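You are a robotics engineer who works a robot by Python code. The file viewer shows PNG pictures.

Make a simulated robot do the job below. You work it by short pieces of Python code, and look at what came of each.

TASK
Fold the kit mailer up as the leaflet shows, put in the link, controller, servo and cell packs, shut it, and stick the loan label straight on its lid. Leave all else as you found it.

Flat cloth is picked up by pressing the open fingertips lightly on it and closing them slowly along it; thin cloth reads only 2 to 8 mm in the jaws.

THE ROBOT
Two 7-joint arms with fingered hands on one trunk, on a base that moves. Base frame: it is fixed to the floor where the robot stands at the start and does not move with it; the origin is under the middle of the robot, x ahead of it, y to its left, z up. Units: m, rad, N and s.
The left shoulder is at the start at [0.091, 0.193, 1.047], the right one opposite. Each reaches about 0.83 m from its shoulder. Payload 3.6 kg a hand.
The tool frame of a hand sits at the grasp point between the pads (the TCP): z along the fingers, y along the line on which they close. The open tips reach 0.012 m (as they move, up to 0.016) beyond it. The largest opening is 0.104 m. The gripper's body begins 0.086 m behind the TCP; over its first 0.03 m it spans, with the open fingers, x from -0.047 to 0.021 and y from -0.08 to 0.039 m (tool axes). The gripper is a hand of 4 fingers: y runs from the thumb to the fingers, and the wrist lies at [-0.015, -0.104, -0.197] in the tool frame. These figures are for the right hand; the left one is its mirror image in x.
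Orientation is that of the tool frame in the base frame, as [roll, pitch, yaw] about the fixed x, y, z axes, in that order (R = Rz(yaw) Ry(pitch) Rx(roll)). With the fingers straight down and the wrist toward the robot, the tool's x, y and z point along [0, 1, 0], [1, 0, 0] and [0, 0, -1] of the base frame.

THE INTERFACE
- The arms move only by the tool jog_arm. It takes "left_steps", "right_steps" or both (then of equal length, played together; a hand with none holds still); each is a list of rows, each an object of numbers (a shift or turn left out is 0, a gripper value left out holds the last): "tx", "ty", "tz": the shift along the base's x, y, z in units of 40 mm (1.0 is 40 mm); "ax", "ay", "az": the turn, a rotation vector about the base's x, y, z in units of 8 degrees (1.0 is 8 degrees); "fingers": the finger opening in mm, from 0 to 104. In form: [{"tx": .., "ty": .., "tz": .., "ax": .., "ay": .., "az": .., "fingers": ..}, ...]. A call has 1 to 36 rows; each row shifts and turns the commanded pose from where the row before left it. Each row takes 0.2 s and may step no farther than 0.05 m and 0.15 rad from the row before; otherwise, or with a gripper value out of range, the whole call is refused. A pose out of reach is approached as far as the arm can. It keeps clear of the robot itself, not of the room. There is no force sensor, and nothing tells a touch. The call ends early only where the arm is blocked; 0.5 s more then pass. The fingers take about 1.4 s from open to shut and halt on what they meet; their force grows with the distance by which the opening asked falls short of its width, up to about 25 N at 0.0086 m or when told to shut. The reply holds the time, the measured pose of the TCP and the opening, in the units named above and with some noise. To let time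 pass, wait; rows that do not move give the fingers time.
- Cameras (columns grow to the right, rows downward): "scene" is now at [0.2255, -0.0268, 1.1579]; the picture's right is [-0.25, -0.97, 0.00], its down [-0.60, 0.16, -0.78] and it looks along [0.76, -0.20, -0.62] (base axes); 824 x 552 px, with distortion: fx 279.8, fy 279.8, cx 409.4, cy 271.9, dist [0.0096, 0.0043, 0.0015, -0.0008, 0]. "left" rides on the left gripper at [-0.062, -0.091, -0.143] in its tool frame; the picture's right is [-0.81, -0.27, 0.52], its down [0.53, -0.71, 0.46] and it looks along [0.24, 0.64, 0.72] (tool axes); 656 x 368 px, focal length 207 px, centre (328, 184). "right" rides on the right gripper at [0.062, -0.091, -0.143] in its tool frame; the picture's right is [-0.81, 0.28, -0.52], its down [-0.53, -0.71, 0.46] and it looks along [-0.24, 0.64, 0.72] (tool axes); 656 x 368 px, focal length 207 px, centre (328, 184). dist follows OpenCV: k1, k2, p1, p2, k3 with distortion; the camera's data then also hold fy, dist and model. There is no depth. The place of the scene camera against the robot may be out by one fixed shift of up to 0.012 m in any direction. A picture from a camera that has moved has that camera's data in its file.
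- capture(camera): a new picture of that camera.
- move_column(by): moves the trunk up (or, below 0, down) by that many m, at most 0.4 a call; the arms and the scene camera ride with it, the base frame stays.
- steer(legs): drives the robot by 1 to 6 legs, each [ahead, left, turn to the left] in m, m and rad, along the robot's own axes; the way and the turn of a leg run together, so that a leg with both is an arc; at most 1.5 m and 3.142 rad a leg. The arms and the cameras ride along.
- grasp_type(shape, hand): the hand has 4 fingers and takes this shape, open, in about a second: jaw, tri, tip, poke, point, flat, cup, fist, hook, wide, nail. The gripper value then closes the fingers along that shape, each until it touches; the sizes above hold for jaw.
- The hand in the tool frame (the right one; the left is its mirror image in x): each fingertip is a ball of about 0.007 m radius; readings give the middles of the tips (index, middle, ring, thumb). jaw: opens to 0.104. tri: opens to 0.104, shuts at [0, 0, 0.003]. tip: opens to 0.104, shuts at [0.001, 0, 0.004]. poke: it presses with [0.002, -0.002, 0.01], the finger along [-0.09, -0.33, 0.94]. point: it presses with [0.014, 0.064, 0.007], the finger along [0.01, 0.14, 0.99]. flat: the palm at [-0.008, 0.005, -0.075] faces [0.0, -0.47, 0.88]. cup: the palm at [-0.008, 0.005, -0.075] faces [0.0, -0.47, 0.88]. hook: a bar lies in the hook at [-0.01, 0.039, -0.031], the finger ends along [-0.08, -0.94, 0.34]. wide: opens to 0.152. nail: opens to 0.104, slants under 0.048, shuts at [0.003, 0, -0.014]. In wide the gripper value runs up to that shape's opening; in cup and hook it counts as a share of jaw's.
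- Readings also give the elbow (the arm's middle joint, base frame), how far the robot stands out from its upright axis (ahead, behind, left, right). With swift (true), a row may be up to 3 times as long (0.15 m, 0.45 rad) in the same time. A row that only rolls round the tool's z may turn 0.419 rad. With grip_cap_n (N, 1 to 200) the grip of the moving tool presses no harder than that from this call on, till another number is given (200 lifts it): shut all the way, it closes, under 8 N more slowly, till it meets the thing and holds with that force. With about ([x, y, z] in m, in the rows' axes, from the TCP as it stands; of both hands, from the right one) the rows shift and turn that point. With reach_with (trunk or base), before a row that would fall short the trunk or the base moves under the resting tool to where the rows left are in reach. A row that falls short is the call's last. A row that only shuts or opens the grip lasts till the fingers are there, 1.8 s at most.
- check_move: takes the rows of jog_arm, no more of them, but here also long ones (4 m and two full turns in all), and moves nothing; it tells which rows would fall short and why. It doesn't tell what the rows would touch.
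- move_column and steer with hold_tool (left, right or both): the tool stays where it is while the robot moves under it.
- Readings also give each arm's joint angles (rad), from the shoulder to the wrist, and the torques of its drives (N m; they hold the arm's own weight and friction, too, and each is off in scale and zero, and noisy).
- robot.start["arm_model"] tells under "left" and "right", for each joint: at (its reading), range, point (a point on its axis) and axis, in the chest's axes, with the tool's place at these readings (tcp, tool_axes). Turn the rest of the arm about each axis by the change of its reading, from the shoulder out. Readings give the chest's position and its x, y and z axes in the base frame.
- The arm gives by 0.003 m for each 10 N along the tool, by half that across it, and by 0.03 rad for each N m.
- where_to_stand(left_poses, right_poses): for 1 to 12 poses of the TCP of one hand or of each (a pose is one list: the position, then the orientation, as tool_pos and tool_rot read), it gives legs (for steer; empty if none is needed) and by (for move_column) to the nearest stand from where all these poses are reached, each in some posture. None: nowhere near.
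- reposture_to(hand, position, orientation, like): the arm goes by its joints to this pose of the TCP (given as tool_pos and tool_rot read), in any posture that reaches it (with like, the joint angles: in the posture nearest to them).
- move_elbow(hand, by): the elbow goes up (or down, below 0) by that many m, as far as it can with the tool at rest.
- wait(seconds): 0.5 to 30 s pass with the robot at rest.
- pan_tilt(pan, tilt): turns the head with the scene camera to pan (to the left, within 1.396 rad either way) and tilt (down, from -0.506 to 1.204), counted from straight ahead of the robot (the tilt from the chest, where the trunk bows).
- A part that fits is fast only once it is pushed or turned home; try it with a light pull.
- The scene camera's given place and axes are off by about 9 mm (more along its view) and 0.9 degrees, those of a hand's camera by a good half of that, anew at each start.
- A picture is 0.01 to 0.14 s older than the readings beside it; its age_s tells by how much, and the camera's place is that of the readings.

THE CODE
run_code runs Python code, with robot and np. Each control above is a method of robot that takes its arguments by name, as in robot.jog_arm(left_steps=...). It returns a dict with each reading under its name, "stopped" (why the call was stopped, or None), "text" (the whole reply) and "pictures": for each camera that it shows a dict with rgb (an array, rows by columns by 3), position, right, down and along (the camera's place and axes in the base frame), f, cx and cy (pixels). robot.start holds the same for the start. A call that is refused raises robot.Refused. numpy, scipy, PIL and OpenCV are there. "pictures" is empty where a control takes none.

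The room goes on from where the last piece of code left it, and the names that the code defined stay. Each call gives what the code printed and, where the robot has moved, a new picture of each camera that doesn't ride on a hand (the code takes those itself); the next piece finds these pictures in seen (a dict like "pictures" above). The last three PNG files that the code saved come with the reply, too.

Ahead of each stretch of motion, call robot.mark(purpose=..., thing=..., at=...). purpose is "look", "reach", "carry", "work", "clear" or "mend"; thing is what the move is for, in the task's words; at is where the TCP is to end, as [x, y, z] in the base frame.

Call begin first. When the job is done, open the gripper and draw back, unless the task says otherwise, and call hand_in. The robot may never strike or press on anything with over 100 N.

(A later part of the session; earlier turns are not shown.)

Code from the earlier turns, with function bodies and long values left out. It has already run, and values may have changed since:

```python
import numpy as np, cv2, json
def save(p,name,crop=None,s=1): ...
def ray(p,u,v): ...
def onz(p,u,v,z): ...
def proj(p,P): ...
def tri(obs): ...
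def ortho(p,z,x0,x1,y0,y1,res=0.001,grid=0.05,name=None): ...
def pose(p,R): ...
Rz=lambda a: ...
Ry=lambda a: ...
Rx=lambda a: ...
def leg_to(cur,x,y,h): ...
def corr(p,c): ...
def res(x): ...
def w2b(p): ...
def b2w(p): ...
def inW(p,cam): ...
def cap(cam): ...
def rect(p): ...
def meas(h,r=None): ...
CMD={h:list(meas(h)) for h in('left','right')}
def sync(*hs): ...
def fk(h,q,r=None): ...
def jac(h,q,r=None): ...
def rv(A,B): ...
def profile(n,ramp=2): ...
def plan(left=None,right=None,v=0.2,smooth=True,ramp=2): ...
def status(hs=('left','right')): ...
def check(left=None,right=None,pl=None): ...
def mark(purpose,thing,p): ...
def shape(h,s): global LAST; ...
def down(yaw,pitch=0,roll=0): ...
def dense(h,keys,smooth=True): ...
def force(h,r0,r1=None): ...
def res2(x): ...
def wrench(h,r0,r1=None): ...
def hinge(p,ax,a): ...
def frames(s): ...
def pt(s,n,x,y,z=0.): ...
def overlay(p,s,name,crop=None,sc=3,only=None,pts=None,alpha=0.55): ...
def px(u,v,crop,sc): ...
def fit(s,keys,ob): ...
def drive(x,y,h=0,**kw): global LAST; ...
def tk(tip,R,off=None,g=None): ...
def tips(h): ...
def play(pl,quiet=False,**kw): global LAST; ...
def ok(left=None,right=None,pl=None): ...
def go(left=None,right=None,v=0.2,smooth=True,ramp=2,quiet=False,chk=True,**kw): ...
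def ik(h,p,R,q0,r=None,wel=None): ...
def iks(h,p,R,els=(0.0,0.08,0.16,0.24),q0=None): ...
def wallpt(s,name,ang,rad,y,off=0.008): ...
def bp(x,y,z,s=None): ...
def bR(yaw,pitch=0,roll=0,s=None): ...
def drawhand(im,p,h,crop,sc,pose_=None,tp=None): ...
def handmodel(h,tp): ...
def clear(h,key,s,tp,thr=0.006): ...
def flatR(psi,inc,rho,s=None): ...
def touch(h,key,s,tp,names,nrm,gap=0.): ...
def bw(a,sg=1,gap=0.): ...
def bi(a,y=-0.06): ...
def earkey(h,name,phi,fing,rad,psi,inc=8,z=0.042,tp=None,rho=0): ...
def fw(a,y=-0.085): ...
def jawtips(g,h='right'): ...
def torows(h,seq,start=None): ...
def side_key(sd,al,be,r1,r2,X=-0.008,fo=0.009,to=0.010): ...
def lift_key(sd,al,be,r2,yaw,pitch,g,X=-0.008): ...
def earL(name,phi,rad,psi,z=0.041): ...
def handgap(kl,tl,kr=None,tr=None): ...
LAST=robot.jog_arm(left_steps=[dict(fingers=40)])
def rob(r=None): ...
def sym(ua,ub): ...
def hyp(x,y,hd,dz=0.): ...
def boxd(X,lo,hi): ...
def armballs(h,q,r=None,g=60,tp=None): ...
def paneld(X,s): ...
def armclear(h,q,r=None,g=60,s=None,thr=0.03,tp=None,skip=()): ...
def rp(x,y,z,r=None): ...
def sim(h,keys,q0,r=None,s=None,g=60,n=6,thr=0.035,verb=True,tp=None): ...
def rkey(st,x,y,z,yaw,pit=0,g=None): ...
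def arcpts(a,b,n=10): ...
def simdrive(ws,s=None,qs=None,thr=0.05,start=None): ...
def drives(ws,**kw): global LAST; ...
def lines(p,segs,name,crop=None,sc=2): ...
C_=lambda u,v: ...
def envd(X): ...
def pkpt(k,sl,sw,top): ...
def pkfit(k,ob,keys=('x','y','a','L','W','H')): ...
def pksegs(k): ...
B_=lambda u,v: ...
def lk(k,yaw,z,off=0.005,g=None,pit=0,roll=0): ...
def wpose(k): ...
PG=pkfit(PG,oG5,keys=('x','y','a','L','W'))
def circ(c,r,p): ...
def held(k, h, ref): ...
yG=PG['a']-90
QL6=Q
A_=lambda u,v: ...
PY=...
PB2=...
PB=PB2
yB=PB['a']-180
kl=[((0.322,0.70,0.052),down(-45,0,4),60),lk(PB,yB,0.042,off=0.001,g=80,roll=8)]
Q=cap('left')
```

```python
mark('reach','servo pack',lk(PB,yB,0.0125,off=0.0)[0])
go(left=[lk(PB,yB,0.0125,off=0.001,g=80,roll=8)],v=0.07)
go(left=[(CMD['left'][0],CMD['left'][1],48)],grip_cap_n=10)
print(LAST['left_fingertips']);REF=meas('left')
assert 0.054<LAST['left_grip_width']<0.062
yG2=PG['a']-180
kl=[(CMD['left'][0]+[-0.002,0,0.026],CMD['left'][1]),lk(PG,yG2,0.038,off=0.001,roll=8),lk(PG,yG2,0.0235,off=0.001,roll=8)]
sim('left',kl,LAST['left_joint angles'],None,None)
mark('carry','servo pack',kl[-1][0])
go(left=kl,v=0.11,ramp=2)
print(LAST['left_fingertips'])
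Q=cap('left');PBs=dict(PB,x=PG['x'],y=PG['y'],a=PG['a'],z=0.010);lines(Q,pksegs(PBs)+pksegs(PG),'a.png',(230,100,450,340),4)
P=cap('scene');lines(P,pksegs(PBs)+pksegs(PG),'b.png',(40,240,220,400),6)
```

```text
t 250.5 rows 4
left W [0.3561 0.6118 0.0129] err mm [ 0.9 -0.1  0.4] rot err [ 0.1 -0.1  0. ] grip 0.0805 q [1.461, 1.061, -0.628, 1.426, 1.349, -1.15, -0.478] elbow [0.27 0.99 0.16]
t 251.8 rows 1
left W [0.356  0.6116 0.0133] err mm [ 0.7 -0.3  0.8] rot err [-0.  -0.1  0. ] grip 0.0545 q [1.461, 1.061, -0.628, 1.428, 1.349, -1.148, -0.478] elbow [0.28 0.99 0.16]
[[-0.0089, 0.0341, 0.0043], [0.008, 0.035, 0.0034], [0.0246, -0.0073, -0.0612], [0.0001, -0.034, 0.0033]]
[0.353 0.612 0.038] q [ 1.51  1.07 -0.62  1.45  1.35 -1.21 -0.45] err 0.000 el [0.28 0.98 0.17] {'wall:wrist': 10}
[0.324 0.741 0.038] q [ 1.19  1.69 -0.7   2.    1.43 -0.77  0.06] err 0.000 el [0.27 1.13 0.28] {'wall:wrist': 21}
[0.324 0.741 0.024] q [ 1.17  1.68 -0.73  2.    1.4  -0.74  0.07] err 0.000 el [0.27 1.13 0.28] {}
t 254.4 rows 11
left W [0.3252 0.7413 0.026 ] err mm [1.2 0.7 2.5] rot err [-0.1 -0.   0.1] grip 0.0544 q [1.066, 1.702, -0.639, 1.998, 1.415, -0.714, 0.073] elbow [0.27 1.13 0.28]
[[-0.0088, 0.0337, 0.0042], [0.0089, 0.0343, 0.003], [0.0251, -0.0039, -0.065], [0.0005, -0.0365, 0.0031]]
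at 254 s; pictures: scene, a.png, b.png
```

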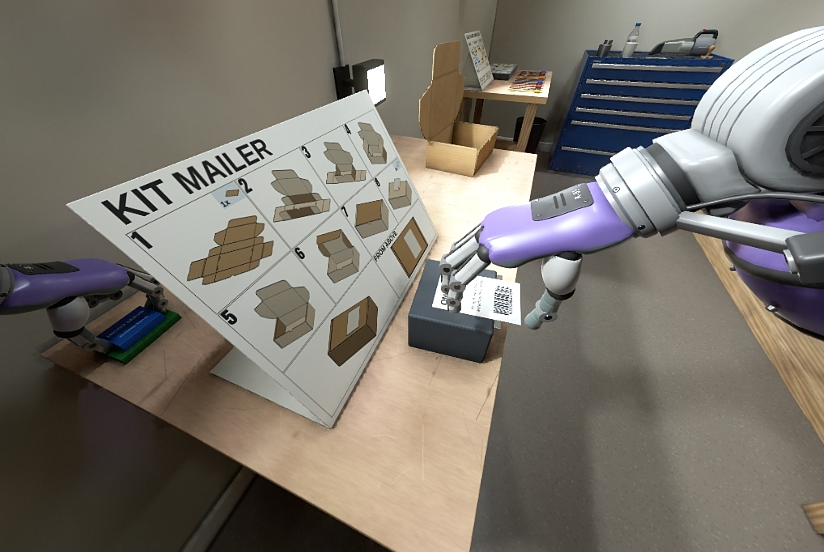

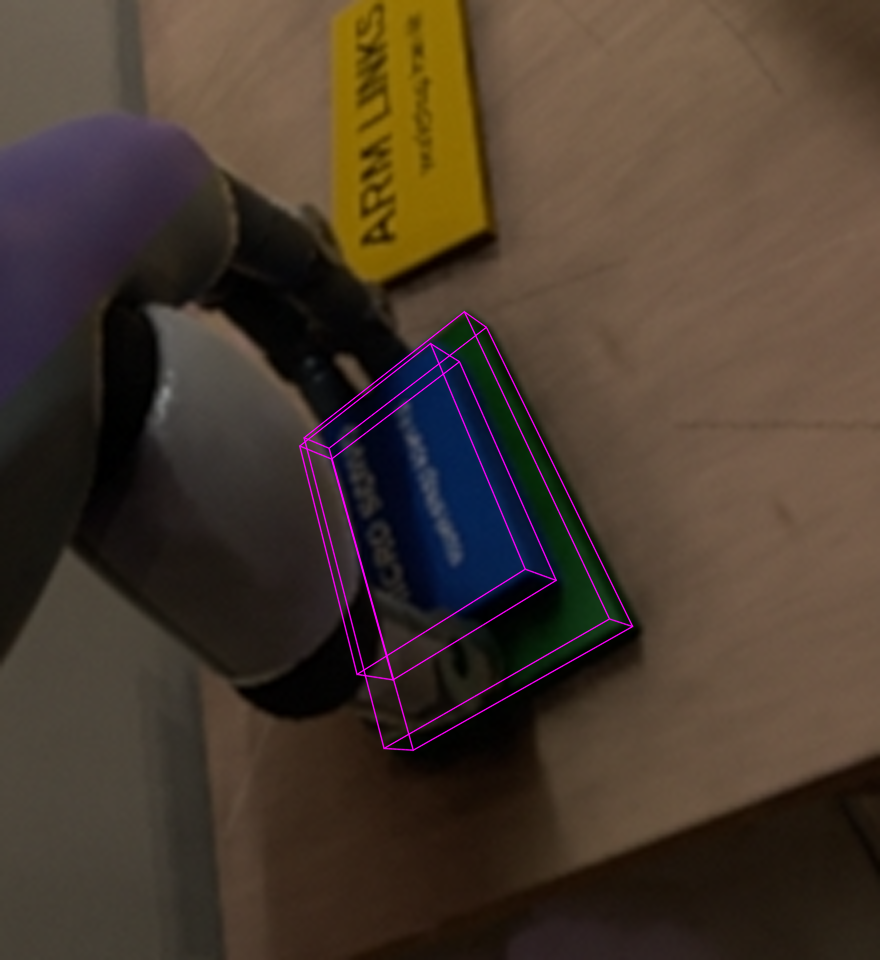

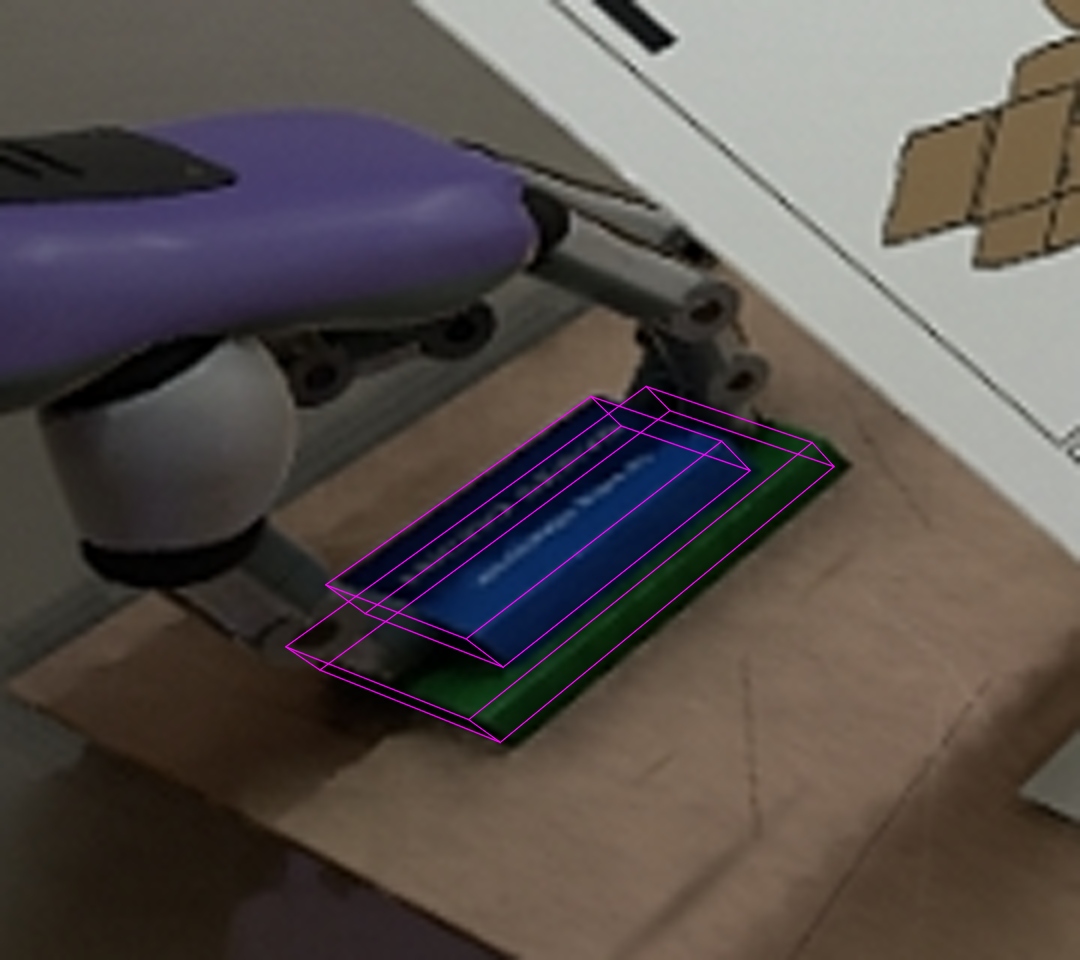

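```python
yY=PY['a']-90
kl=[(CMD['left'][0]+[0,0,0.025],CMD['left'][1],76),((0.318,0.66,0.048),down(-45,0,3),74),lk(PY,yY,0.03,off=0,g=70),lk(PY,yY,0.0095,off=0,g=70)]
sim('left',kl,LAST['left_joint angles'],None,None)
mark('clear','servo pack',kl[0][0])
go(left=[(CMD['left'][0]+[0,0,-0.001],CMD['left'][1],72)],quiet=True)
mark('reach','link pack',kl[-1][0])
go(left=kl[:3],v=0.2,ramp=2)
Q=cap('left');lines(Q,pksegs(PY)+[circ(t,0.007,Q) for t in tips('left')],'a.png',(230,100,450,340),4)
P=cap('scene');lines(P,pksegs(PBs)+pksegs(PG),'b.png',(40,240,220,400),6)
```

```text
[0.324 0.741 0.048] q [ 1.09  1.71 -0.59  2.    1.47 -0.78  0.05] err 0.000 el [0.27 1.13 0.29] {}
[0.318 0.66  0.048] q [ 1.39  1.14 -0.6   1.93  0.79 -1.53  0.9 ] err 0.000 el [0.28 1.01 0.16] {}
[0.297 0.603 0.03 ] q [ 1.54  0.79 -0.72  1.72  0.48 -1.88  1.33] err 0.000 el [0.25 0.91 0.13] {'leaflet:wrist': 22}
[0.297 0.603 0.01 ] q [ 1.5   0.79 -0.73  1.71  0.46 -1.84  1.35] err 0.000 el [0.24 0.92 0.12] {'leaflet:wrist': 23}
t 258.4 rows 14
left W [0.2978 0.6024 0.0312] err mm [ 1.2 -0.4  1.2] rot err [0.2 0.2 0.2] grip 0.0693 q [1.543, 0.787, -0.703, 1.714, 0.471, -1.888, 1.319] elbow [0.25 0.91 0.13]
at 258 s; pictures: scene, a.png, b.png
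```

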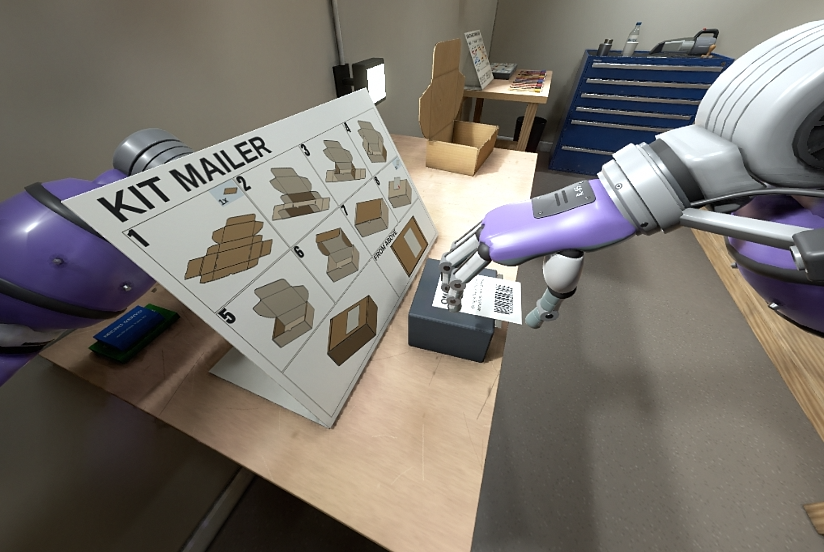

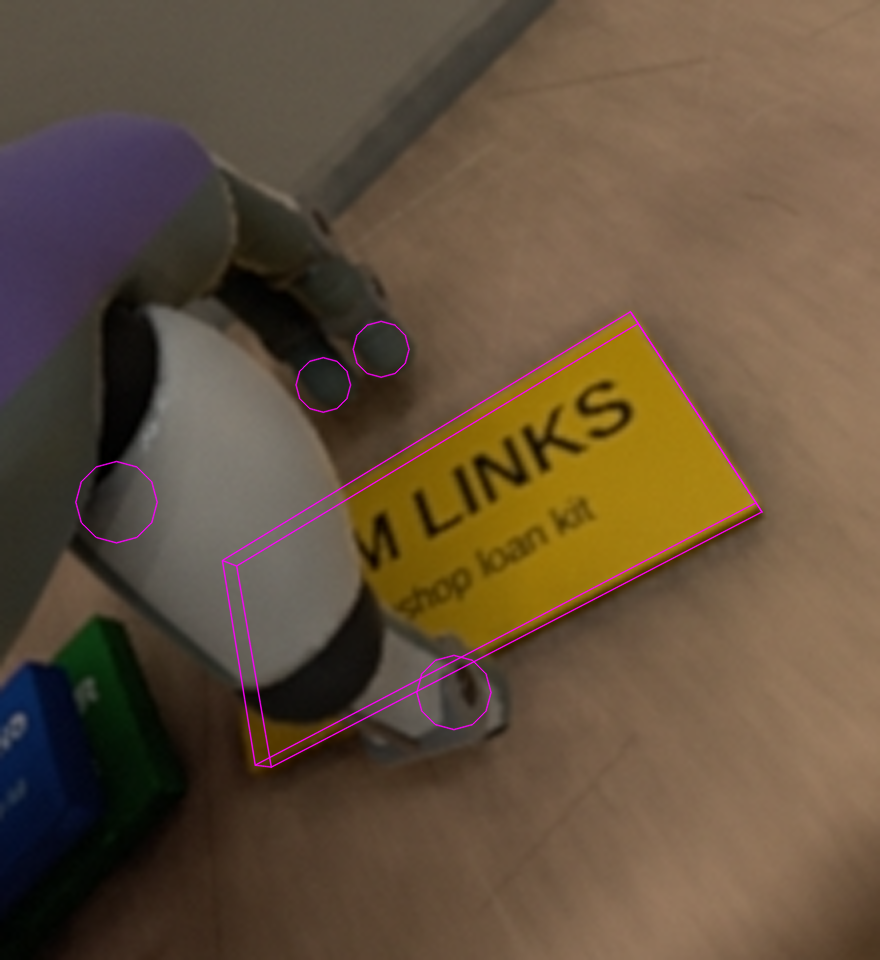

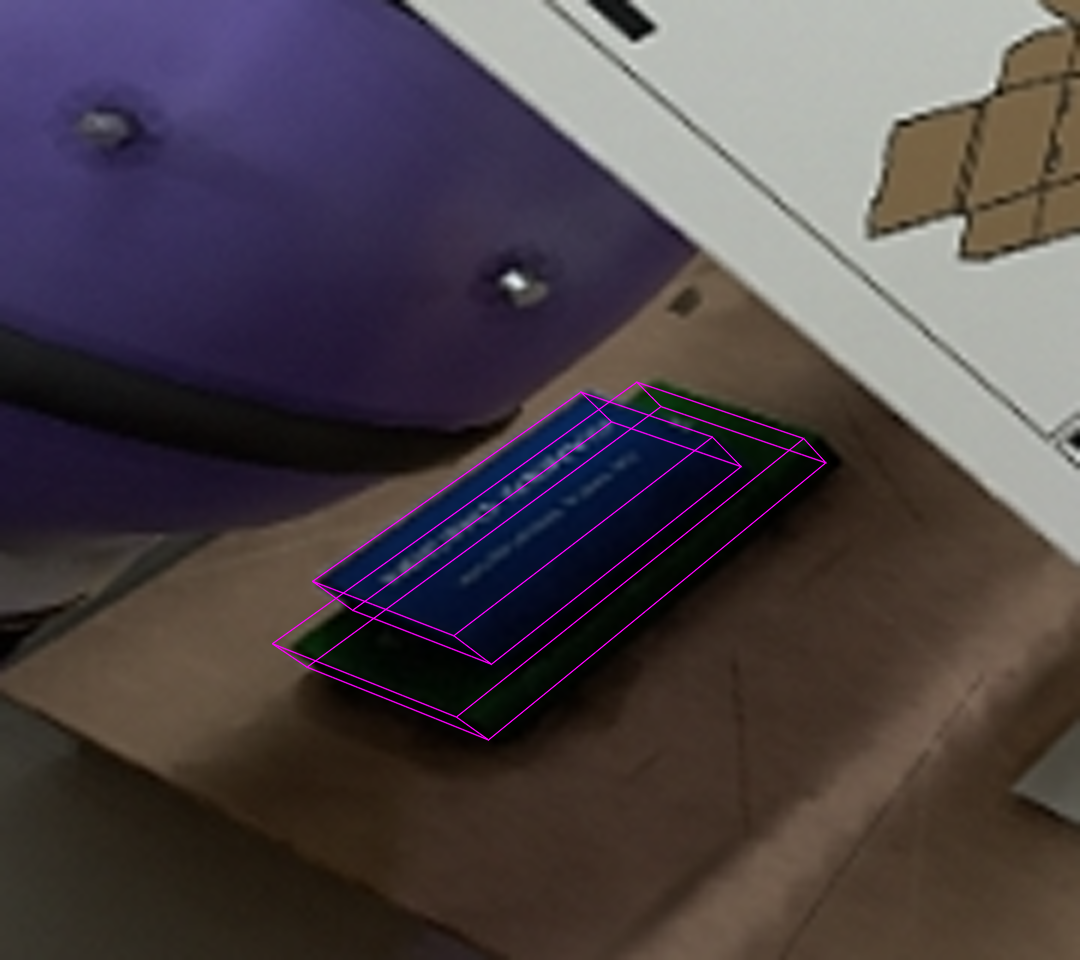

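```python
go(left=[lk(PY,yY,0.009,off=0.001,g=70)],v=0.07)
go(left=[(CMD['left'][0],CMD['left'][1],42)],grip_cap_n=7)
print(LAST['left_fingertips']);REF=meas('left')
assert 0.048<LAST['left_grip_width']<0.058
mark('carry','link pack',lk(PG,yG,0.034,off=0.001)[0])
go(left=[CMD['left'][0]+[0.003,0,0.015],CMD['left'][0]+[0.012,0.002,0.036]],v=0.06)
print(LAST['left_fingertips'])
Q=cap('left');lines(Q,held(PY,'left',REF),'a.png',(230,100,450,340),4)
```

```text
t 259.2 rows 2
left W [0.2974 0.602  0.0121] err mm [1.1 0.1 3.1] rot err [ 0.  -0.1  0.1] grip 0.0702 q [1.501, 0.784, -0.709, 1.709, 0.447, -1.85, 1.335] elbow [0.24 0.92 0.12]
t 259.9 rows 1
left W [0.2984 0.6024 0.0107] err mm [2.1 0.6 1.7] rot err [-0.  0. -0.] grip 0.0538 q [1.503, 0.784, -0.707, 1.709, 0.45, -1.85, 1.335] elbow [0.24 0.92 0.12]
[[-0.0087, 0.0313, 0.0041], [0.0086, 0.0303, 0.0039], [0.0249, -0.0071, -0.0552], [0.0004, -0.0366, 0.0037]]
t 261.6 rows 6
left W [0.308  0.6034 0.0454] err mm [-0.3 -0.4  0.4] rot err [ 0.1  0.1 -0. ] grip 0.0501 q [1.576, 0.805, -0.7, 1.696, 0.496, -1.888, 1.29] elbow [0.25 0.91 0.14]
[[-0.0098, 0.029, 0.0039], [0.0086, 0.0297, 0.0027], [0.0253, -0.005, -0.0646], [0.0006, -0.0361, 0.0023]]
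at 262 s; pictures: scene, a.png
```

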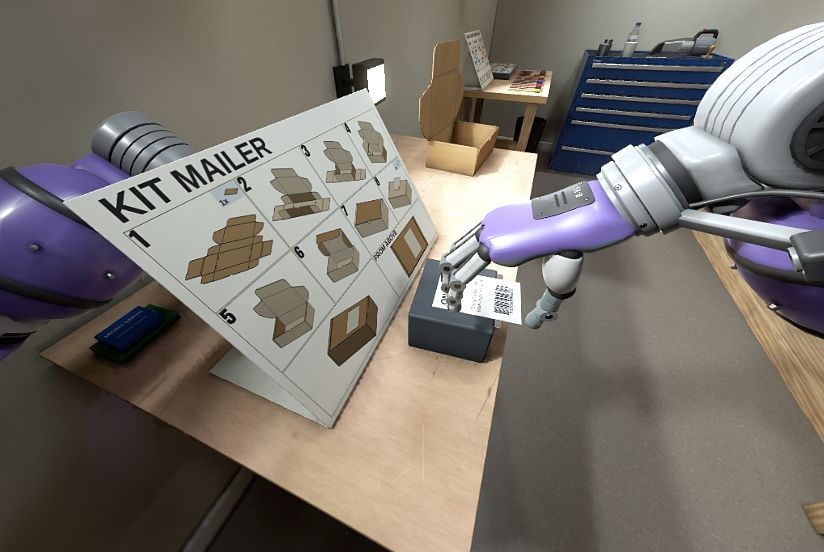

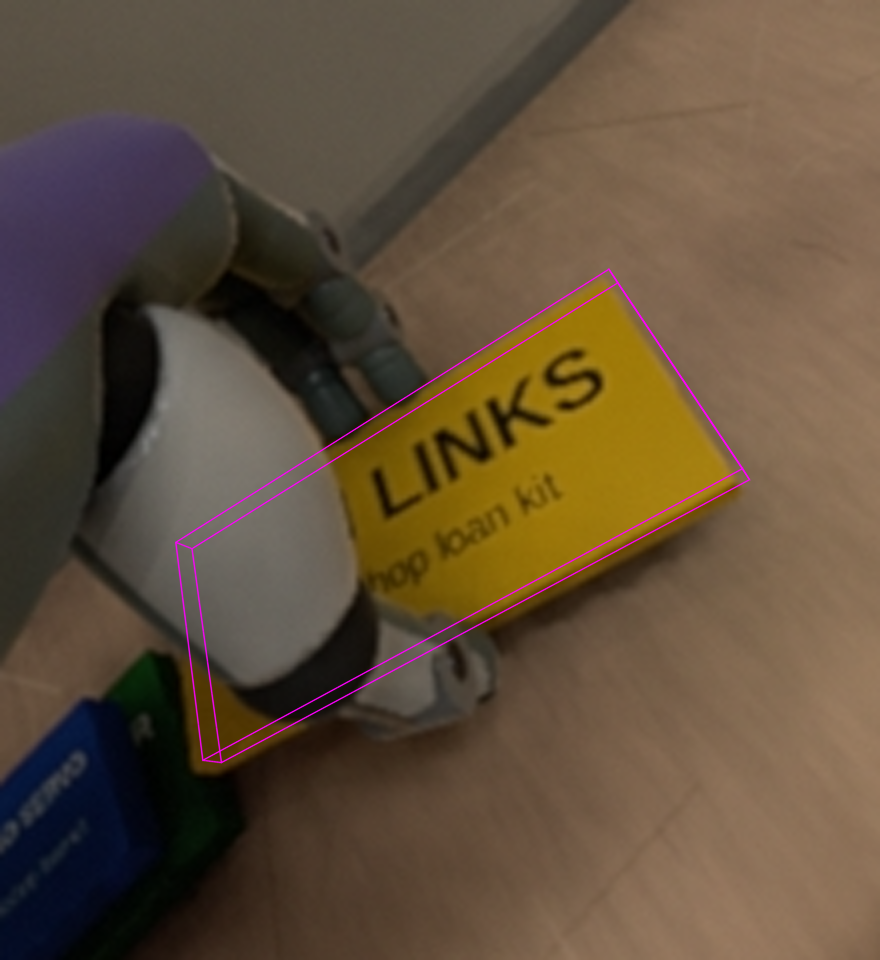

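```python
def sh(k,d): return (k[0]+np.array(d),k[1],k[2])
kl=[sh(lk(PG,yG,0.045,off=0.001),[0.002,-0.001,0]),sh(lk(PG,yG,0.033,off=0.001),[0.002,-0.001,0])]
go(left=kl,v=0.13,ramp=2)
print(LAST['left_fingertips'])
Q=cap('left');PYs=dict(PY,x=PG['x'],y=PG['y'],a=PG['a'],z=0.022);lines(Q,pksegs(PYs),'a.png',(230,100,450,340),4)
P=cap('scene');lines(P,pksegs(PYs)+pksegs(PG),'b.png',(40,240,220,400),6)
```

```text
t 263.9 rows 9
left W [0.3285 0.7377 0.0377] err mm [ 1.4 -1.   4.7] rot err [-0.1  0.1 -0. ] grip 0.0501 q [1.335, 1.176, -0.613, 2.035, 0.702, -1.979, 1.689] elbow [0.28 1.02 0.17]
[[-0.008, 0.0291, 0.0041], [0.0086, 0.0297, 0.0027], [0.0246, -0.0039, -0.0666], [0.001, -0.0364, 0.0024]]
at 264 s; pictures: scene, a.png, b.png
```

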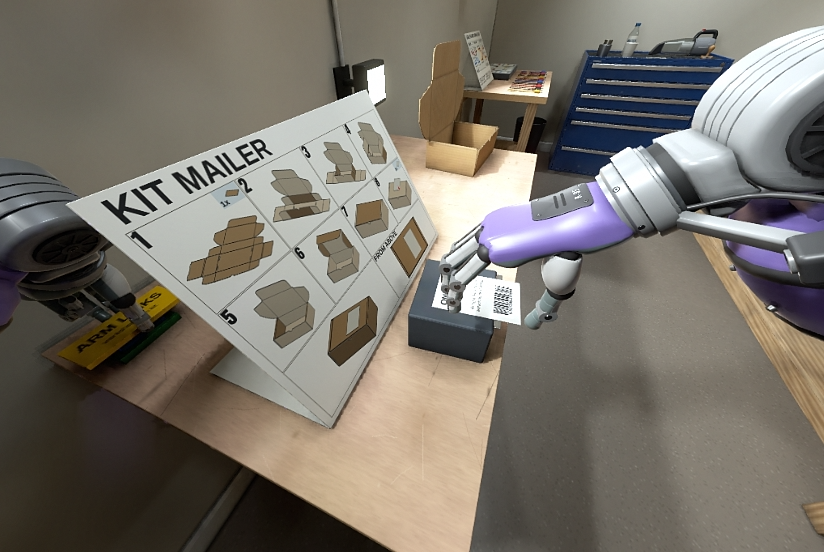

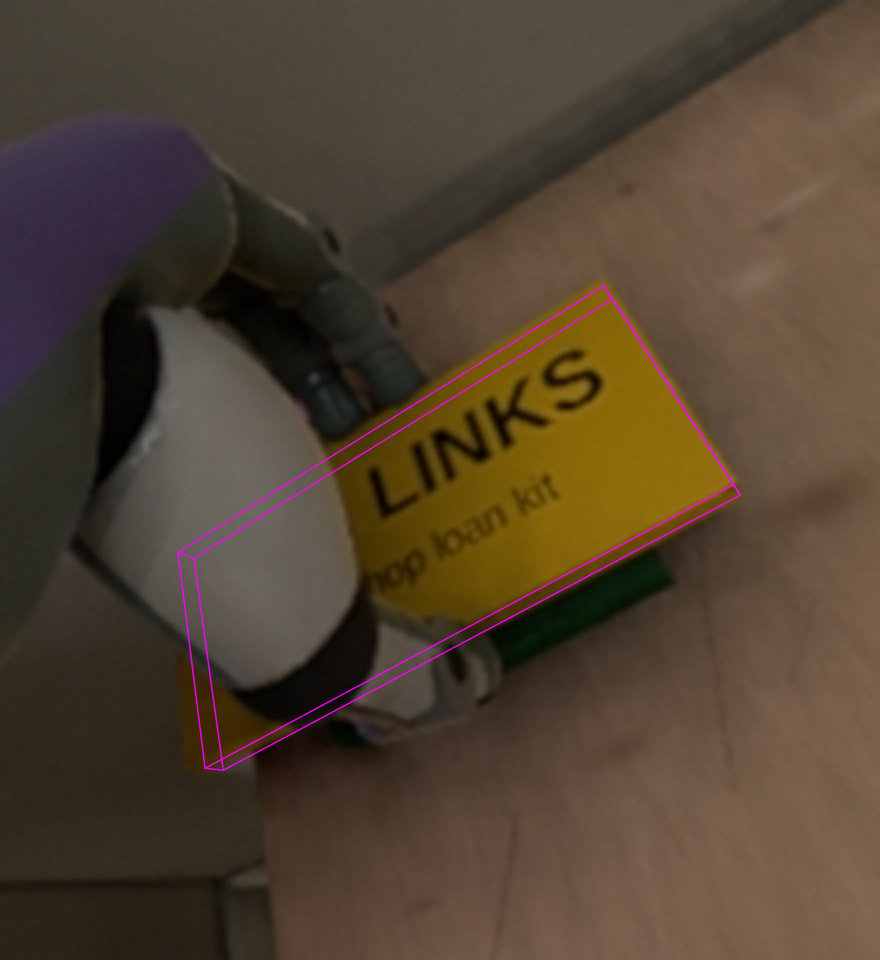

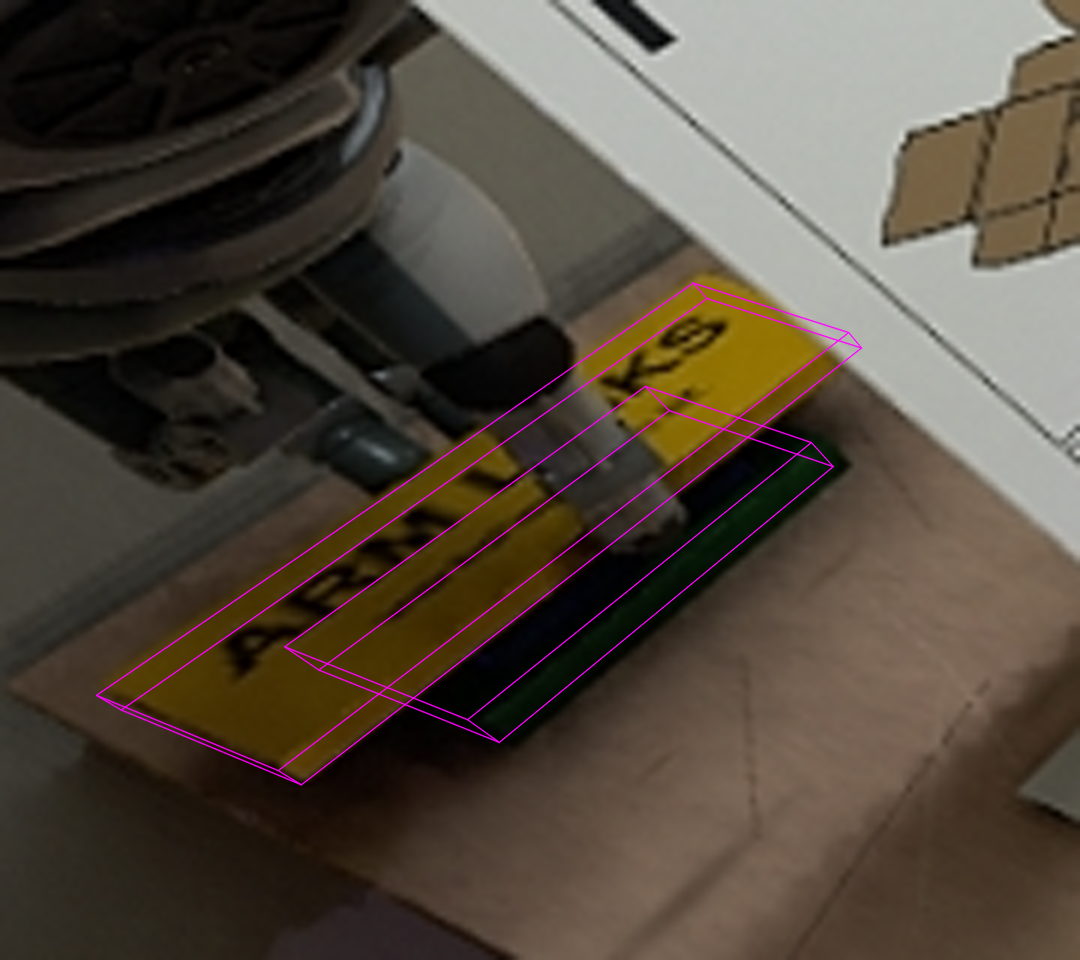

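```python
mark('reach','controller pack',lk(PG,yG,0.009,off=0)[0])
go(left=[(CMD['left'][0]+[-0.001,0,0],CMD['left'][1],74)],quiet=True)
go(left=[lk(PG,yG,0.0075,off=0.001,g=74)],v=0.06)
print(LAST['left_fingertips'],[t.round(4) for t in tips('left')])
go(left=[(CMD['left'][0],CMD['left'][1],44)],grip_cap_n=14)
print(LAST['left_fingertips'],[t.round(4) for t in tips('left')])
Q=cap('left');lines(Q,pksegs(PYs),'a.png',(230,100,450,340),4)
P=cap('scene');save(P,'b.png',(40,240,220,400),6)
```

```text
t 266.0 rows 4
left W [0.3266 0.7388 0.0115] err mm [ 1.6 -0.8  4. ] rot err [-0.2 -0.2 -0.2] grip 0.0727 q [1.274, 1.173, -0.63, 2.037, 0.663, -1.93, 1.723] elbow [0.28 1.03 0.16]
[[-0.0091, 0.0439, 0.0049], [0.0086, 0.0432, 0.0029], [0.0252, -0.007, -0.0563], [-0.0006, -0.0451, 0.0028]] [array([0.3709, 0.7316, 0.0067]), array([0.3695, 0.7492, 0.0087]), array([0.3185, 0.7639, 0.0677]), array([0.2816, 0.7364, 0.0086])]
t 266.7 rows 1
left W [0.3264 0.7388 0.0119] err mm [ 1.4 -0.9  4.4] rot err [-0.3  0.  -0.1] grip 0.0563 q [1.276, 1.175, -0.627, 2.037, 0.668, -1.93, 1.723] elbow [0.28 1.03 0.16]
[[-0.0097, 0.0335, 0.0042], [0.0092, 0.0329, 0.0038], [0.0252, -0.007, -0.0563], [-0.0003, -0.0384, 0.0033]] [array([0.3603, 0.7305, 0.0077]), array([0.3589, 0.7493, 0.008 ]), array([0.3184, 0.7639, 0.0681]), array([0.2881, 0.7368, 0.0086])]
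at 267 s; pictures: scene, a.png, b.png
```

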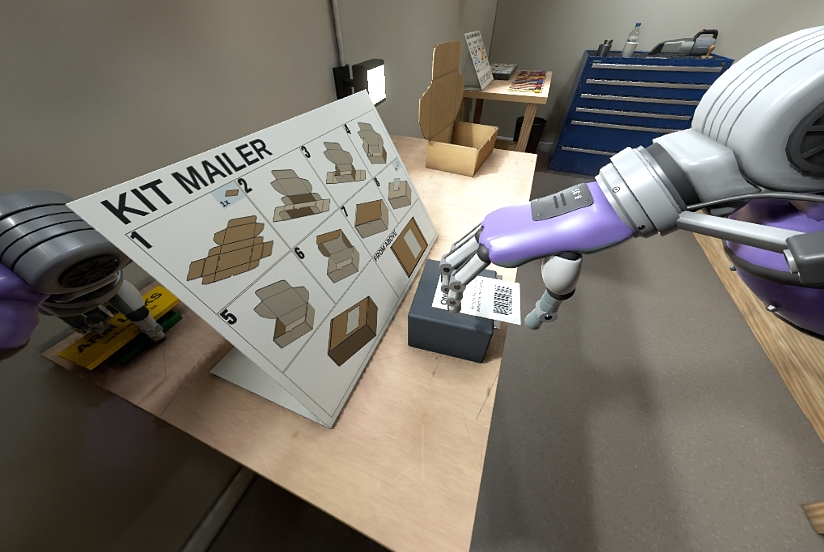

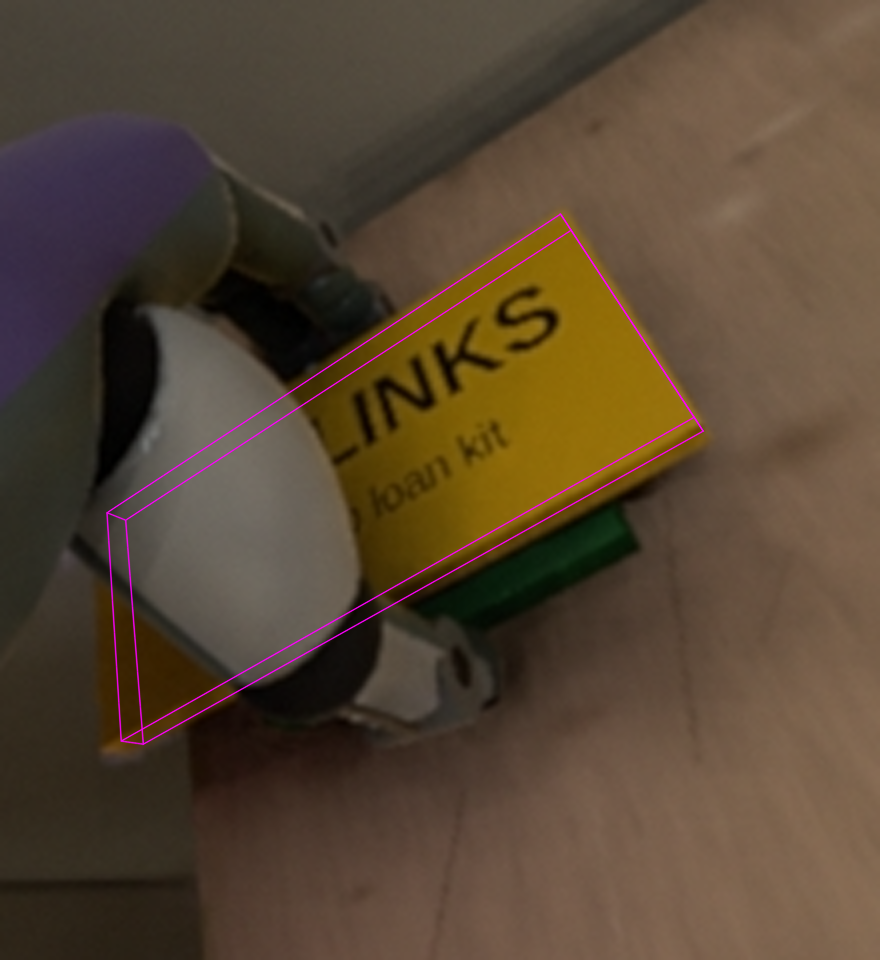

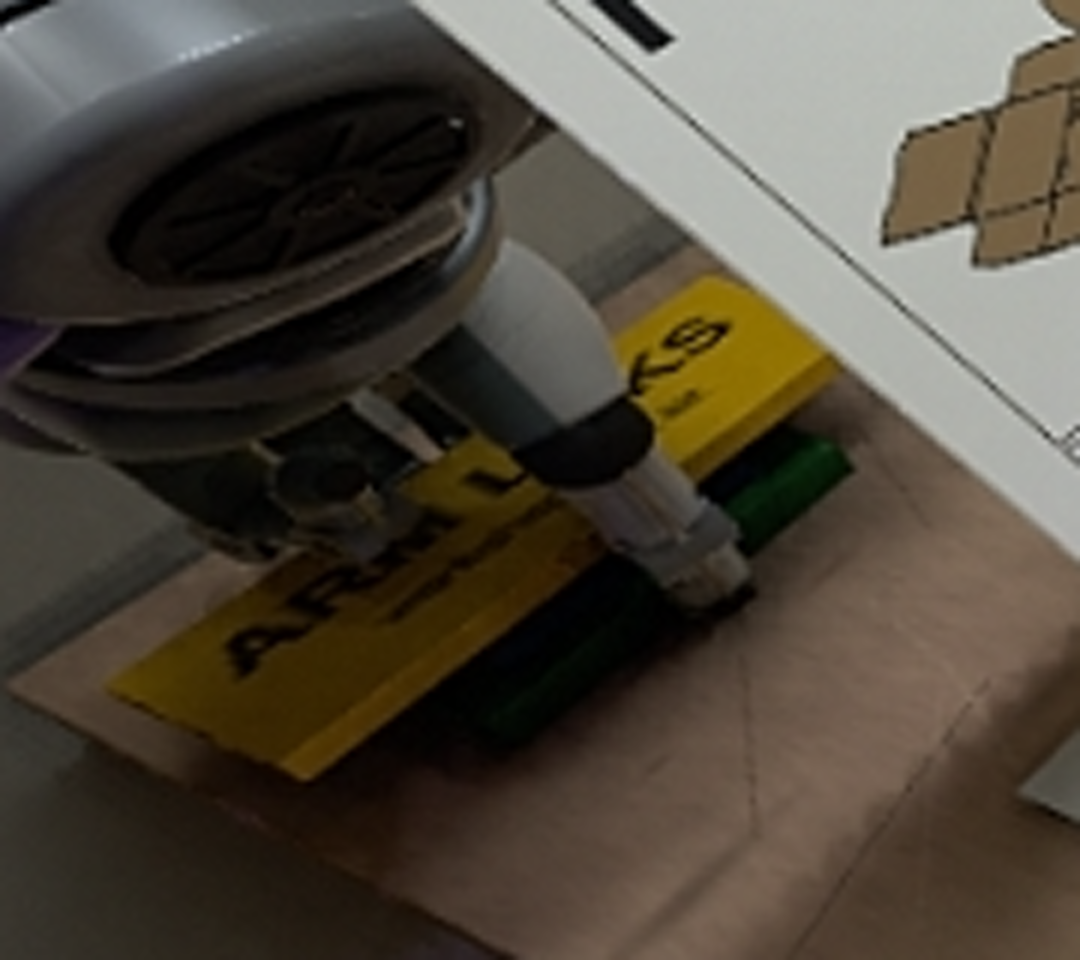

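```python
REF=meas('left')
mark('carry','link, controller and servo packs',bp(0,0,0.016))
go(left=[(CMD['left'][0]+[0,0,0.016],CMD['left'][1]),((0.318,0.735,0.04),down(-12)),((0.305,0.735,0.05),down(-50))],v=0.1,ramp=3)
print(LAST['left_fingertips'])
QA=cap('left');lines(QA,held(PYs,'left',REF)+held(PG,'left',REF),'a.png',(230,100,450,340),4)
P=cap('scene');save(P,'b.png',(40,220,220,380),6)
```

```text
t 271.2 rows 20
left W [0.3054 0.7337 0.0496] err mm [ 0.4 -1.3 -0.4] rot err [0.1 0.3 0. ] grip 0.0504 q [1.169, 1.593, -0.576, 2.159, 1.04, -1.157, 1.014] elbow [0.27 1.11 0.26]
[[-0.0094, 0.0308, 0.0038], [0.0094, 0.0326, 0.0044], [0.0243, -0.0056, -0.0648], [0.0, -0.0363, 0.0032]]
at 271 s; pictures: scene, a.png, b.png
```

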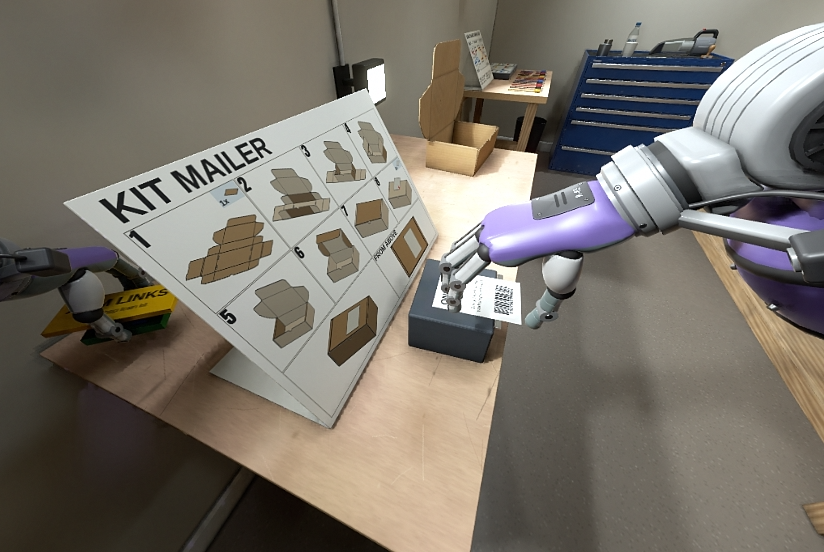

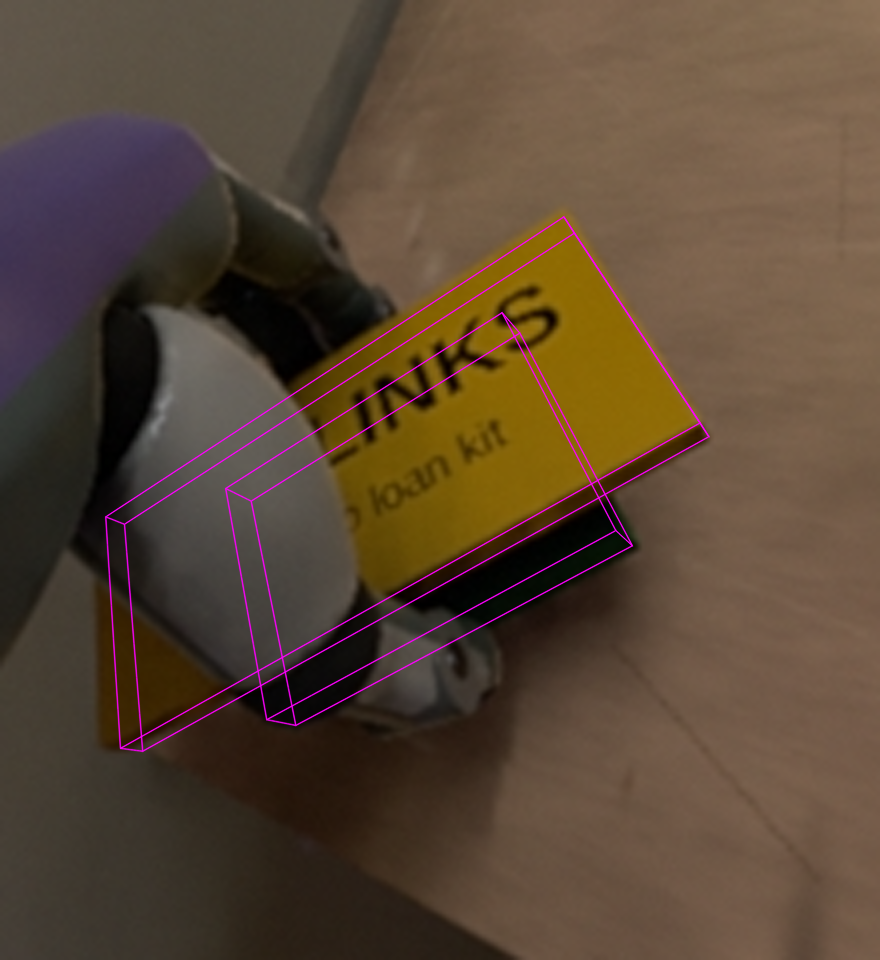

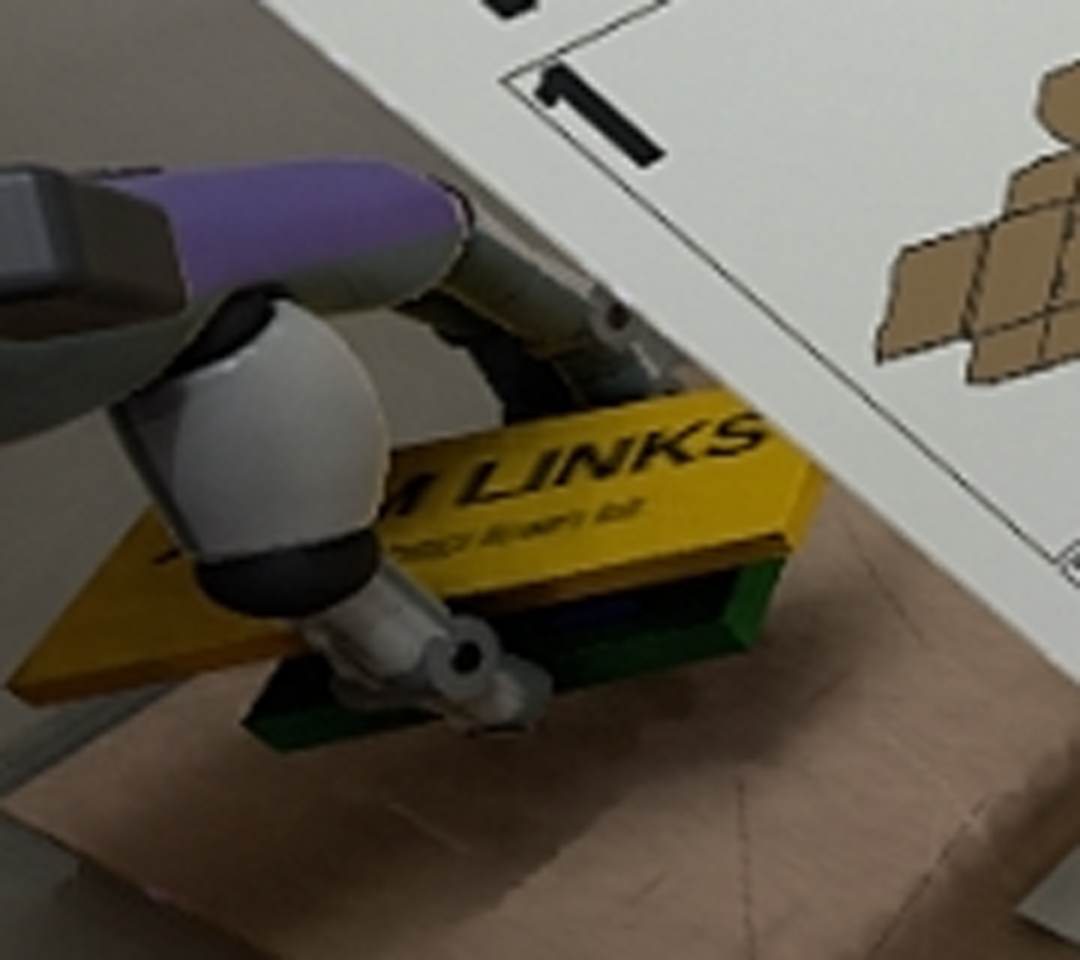

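```python
drives([(-0.325,0.99,-44)],hold_tool='left')
status(['left']);print(LAST['left_fingertips'])
QB=cap('left');lines(QB,held(PYs,'left',REF)+held(PG,'left',REF),'a.png',(230,100,450,340),4)
P=cap('scene');save(P,'b.png',(160,170,340,330),6)
```

```text
t 275.2 stopped None (array([-0.32552822,  0.98999985, -0.8       ]), np.float64(-43.3614459355007))
left W [0.3074 0.7382 0.0504] err mm [0. 0. 0.] rot err [0. 0. 0.] grip 0.0504 q [1.609, 0.822, -0.728, 1.665, 0.904, -1.401, 0.461] elbow [0.17 1.08 0.15]
[[-0.0094, 0.0308, 0.0038], [0.0094, 0.0326, 0.0044], [0.0243, -0.0056, -0.0648], [0.0, -0.0363, 0.0032]]
at 275 s; pictures: scene, a.png, b.png
```

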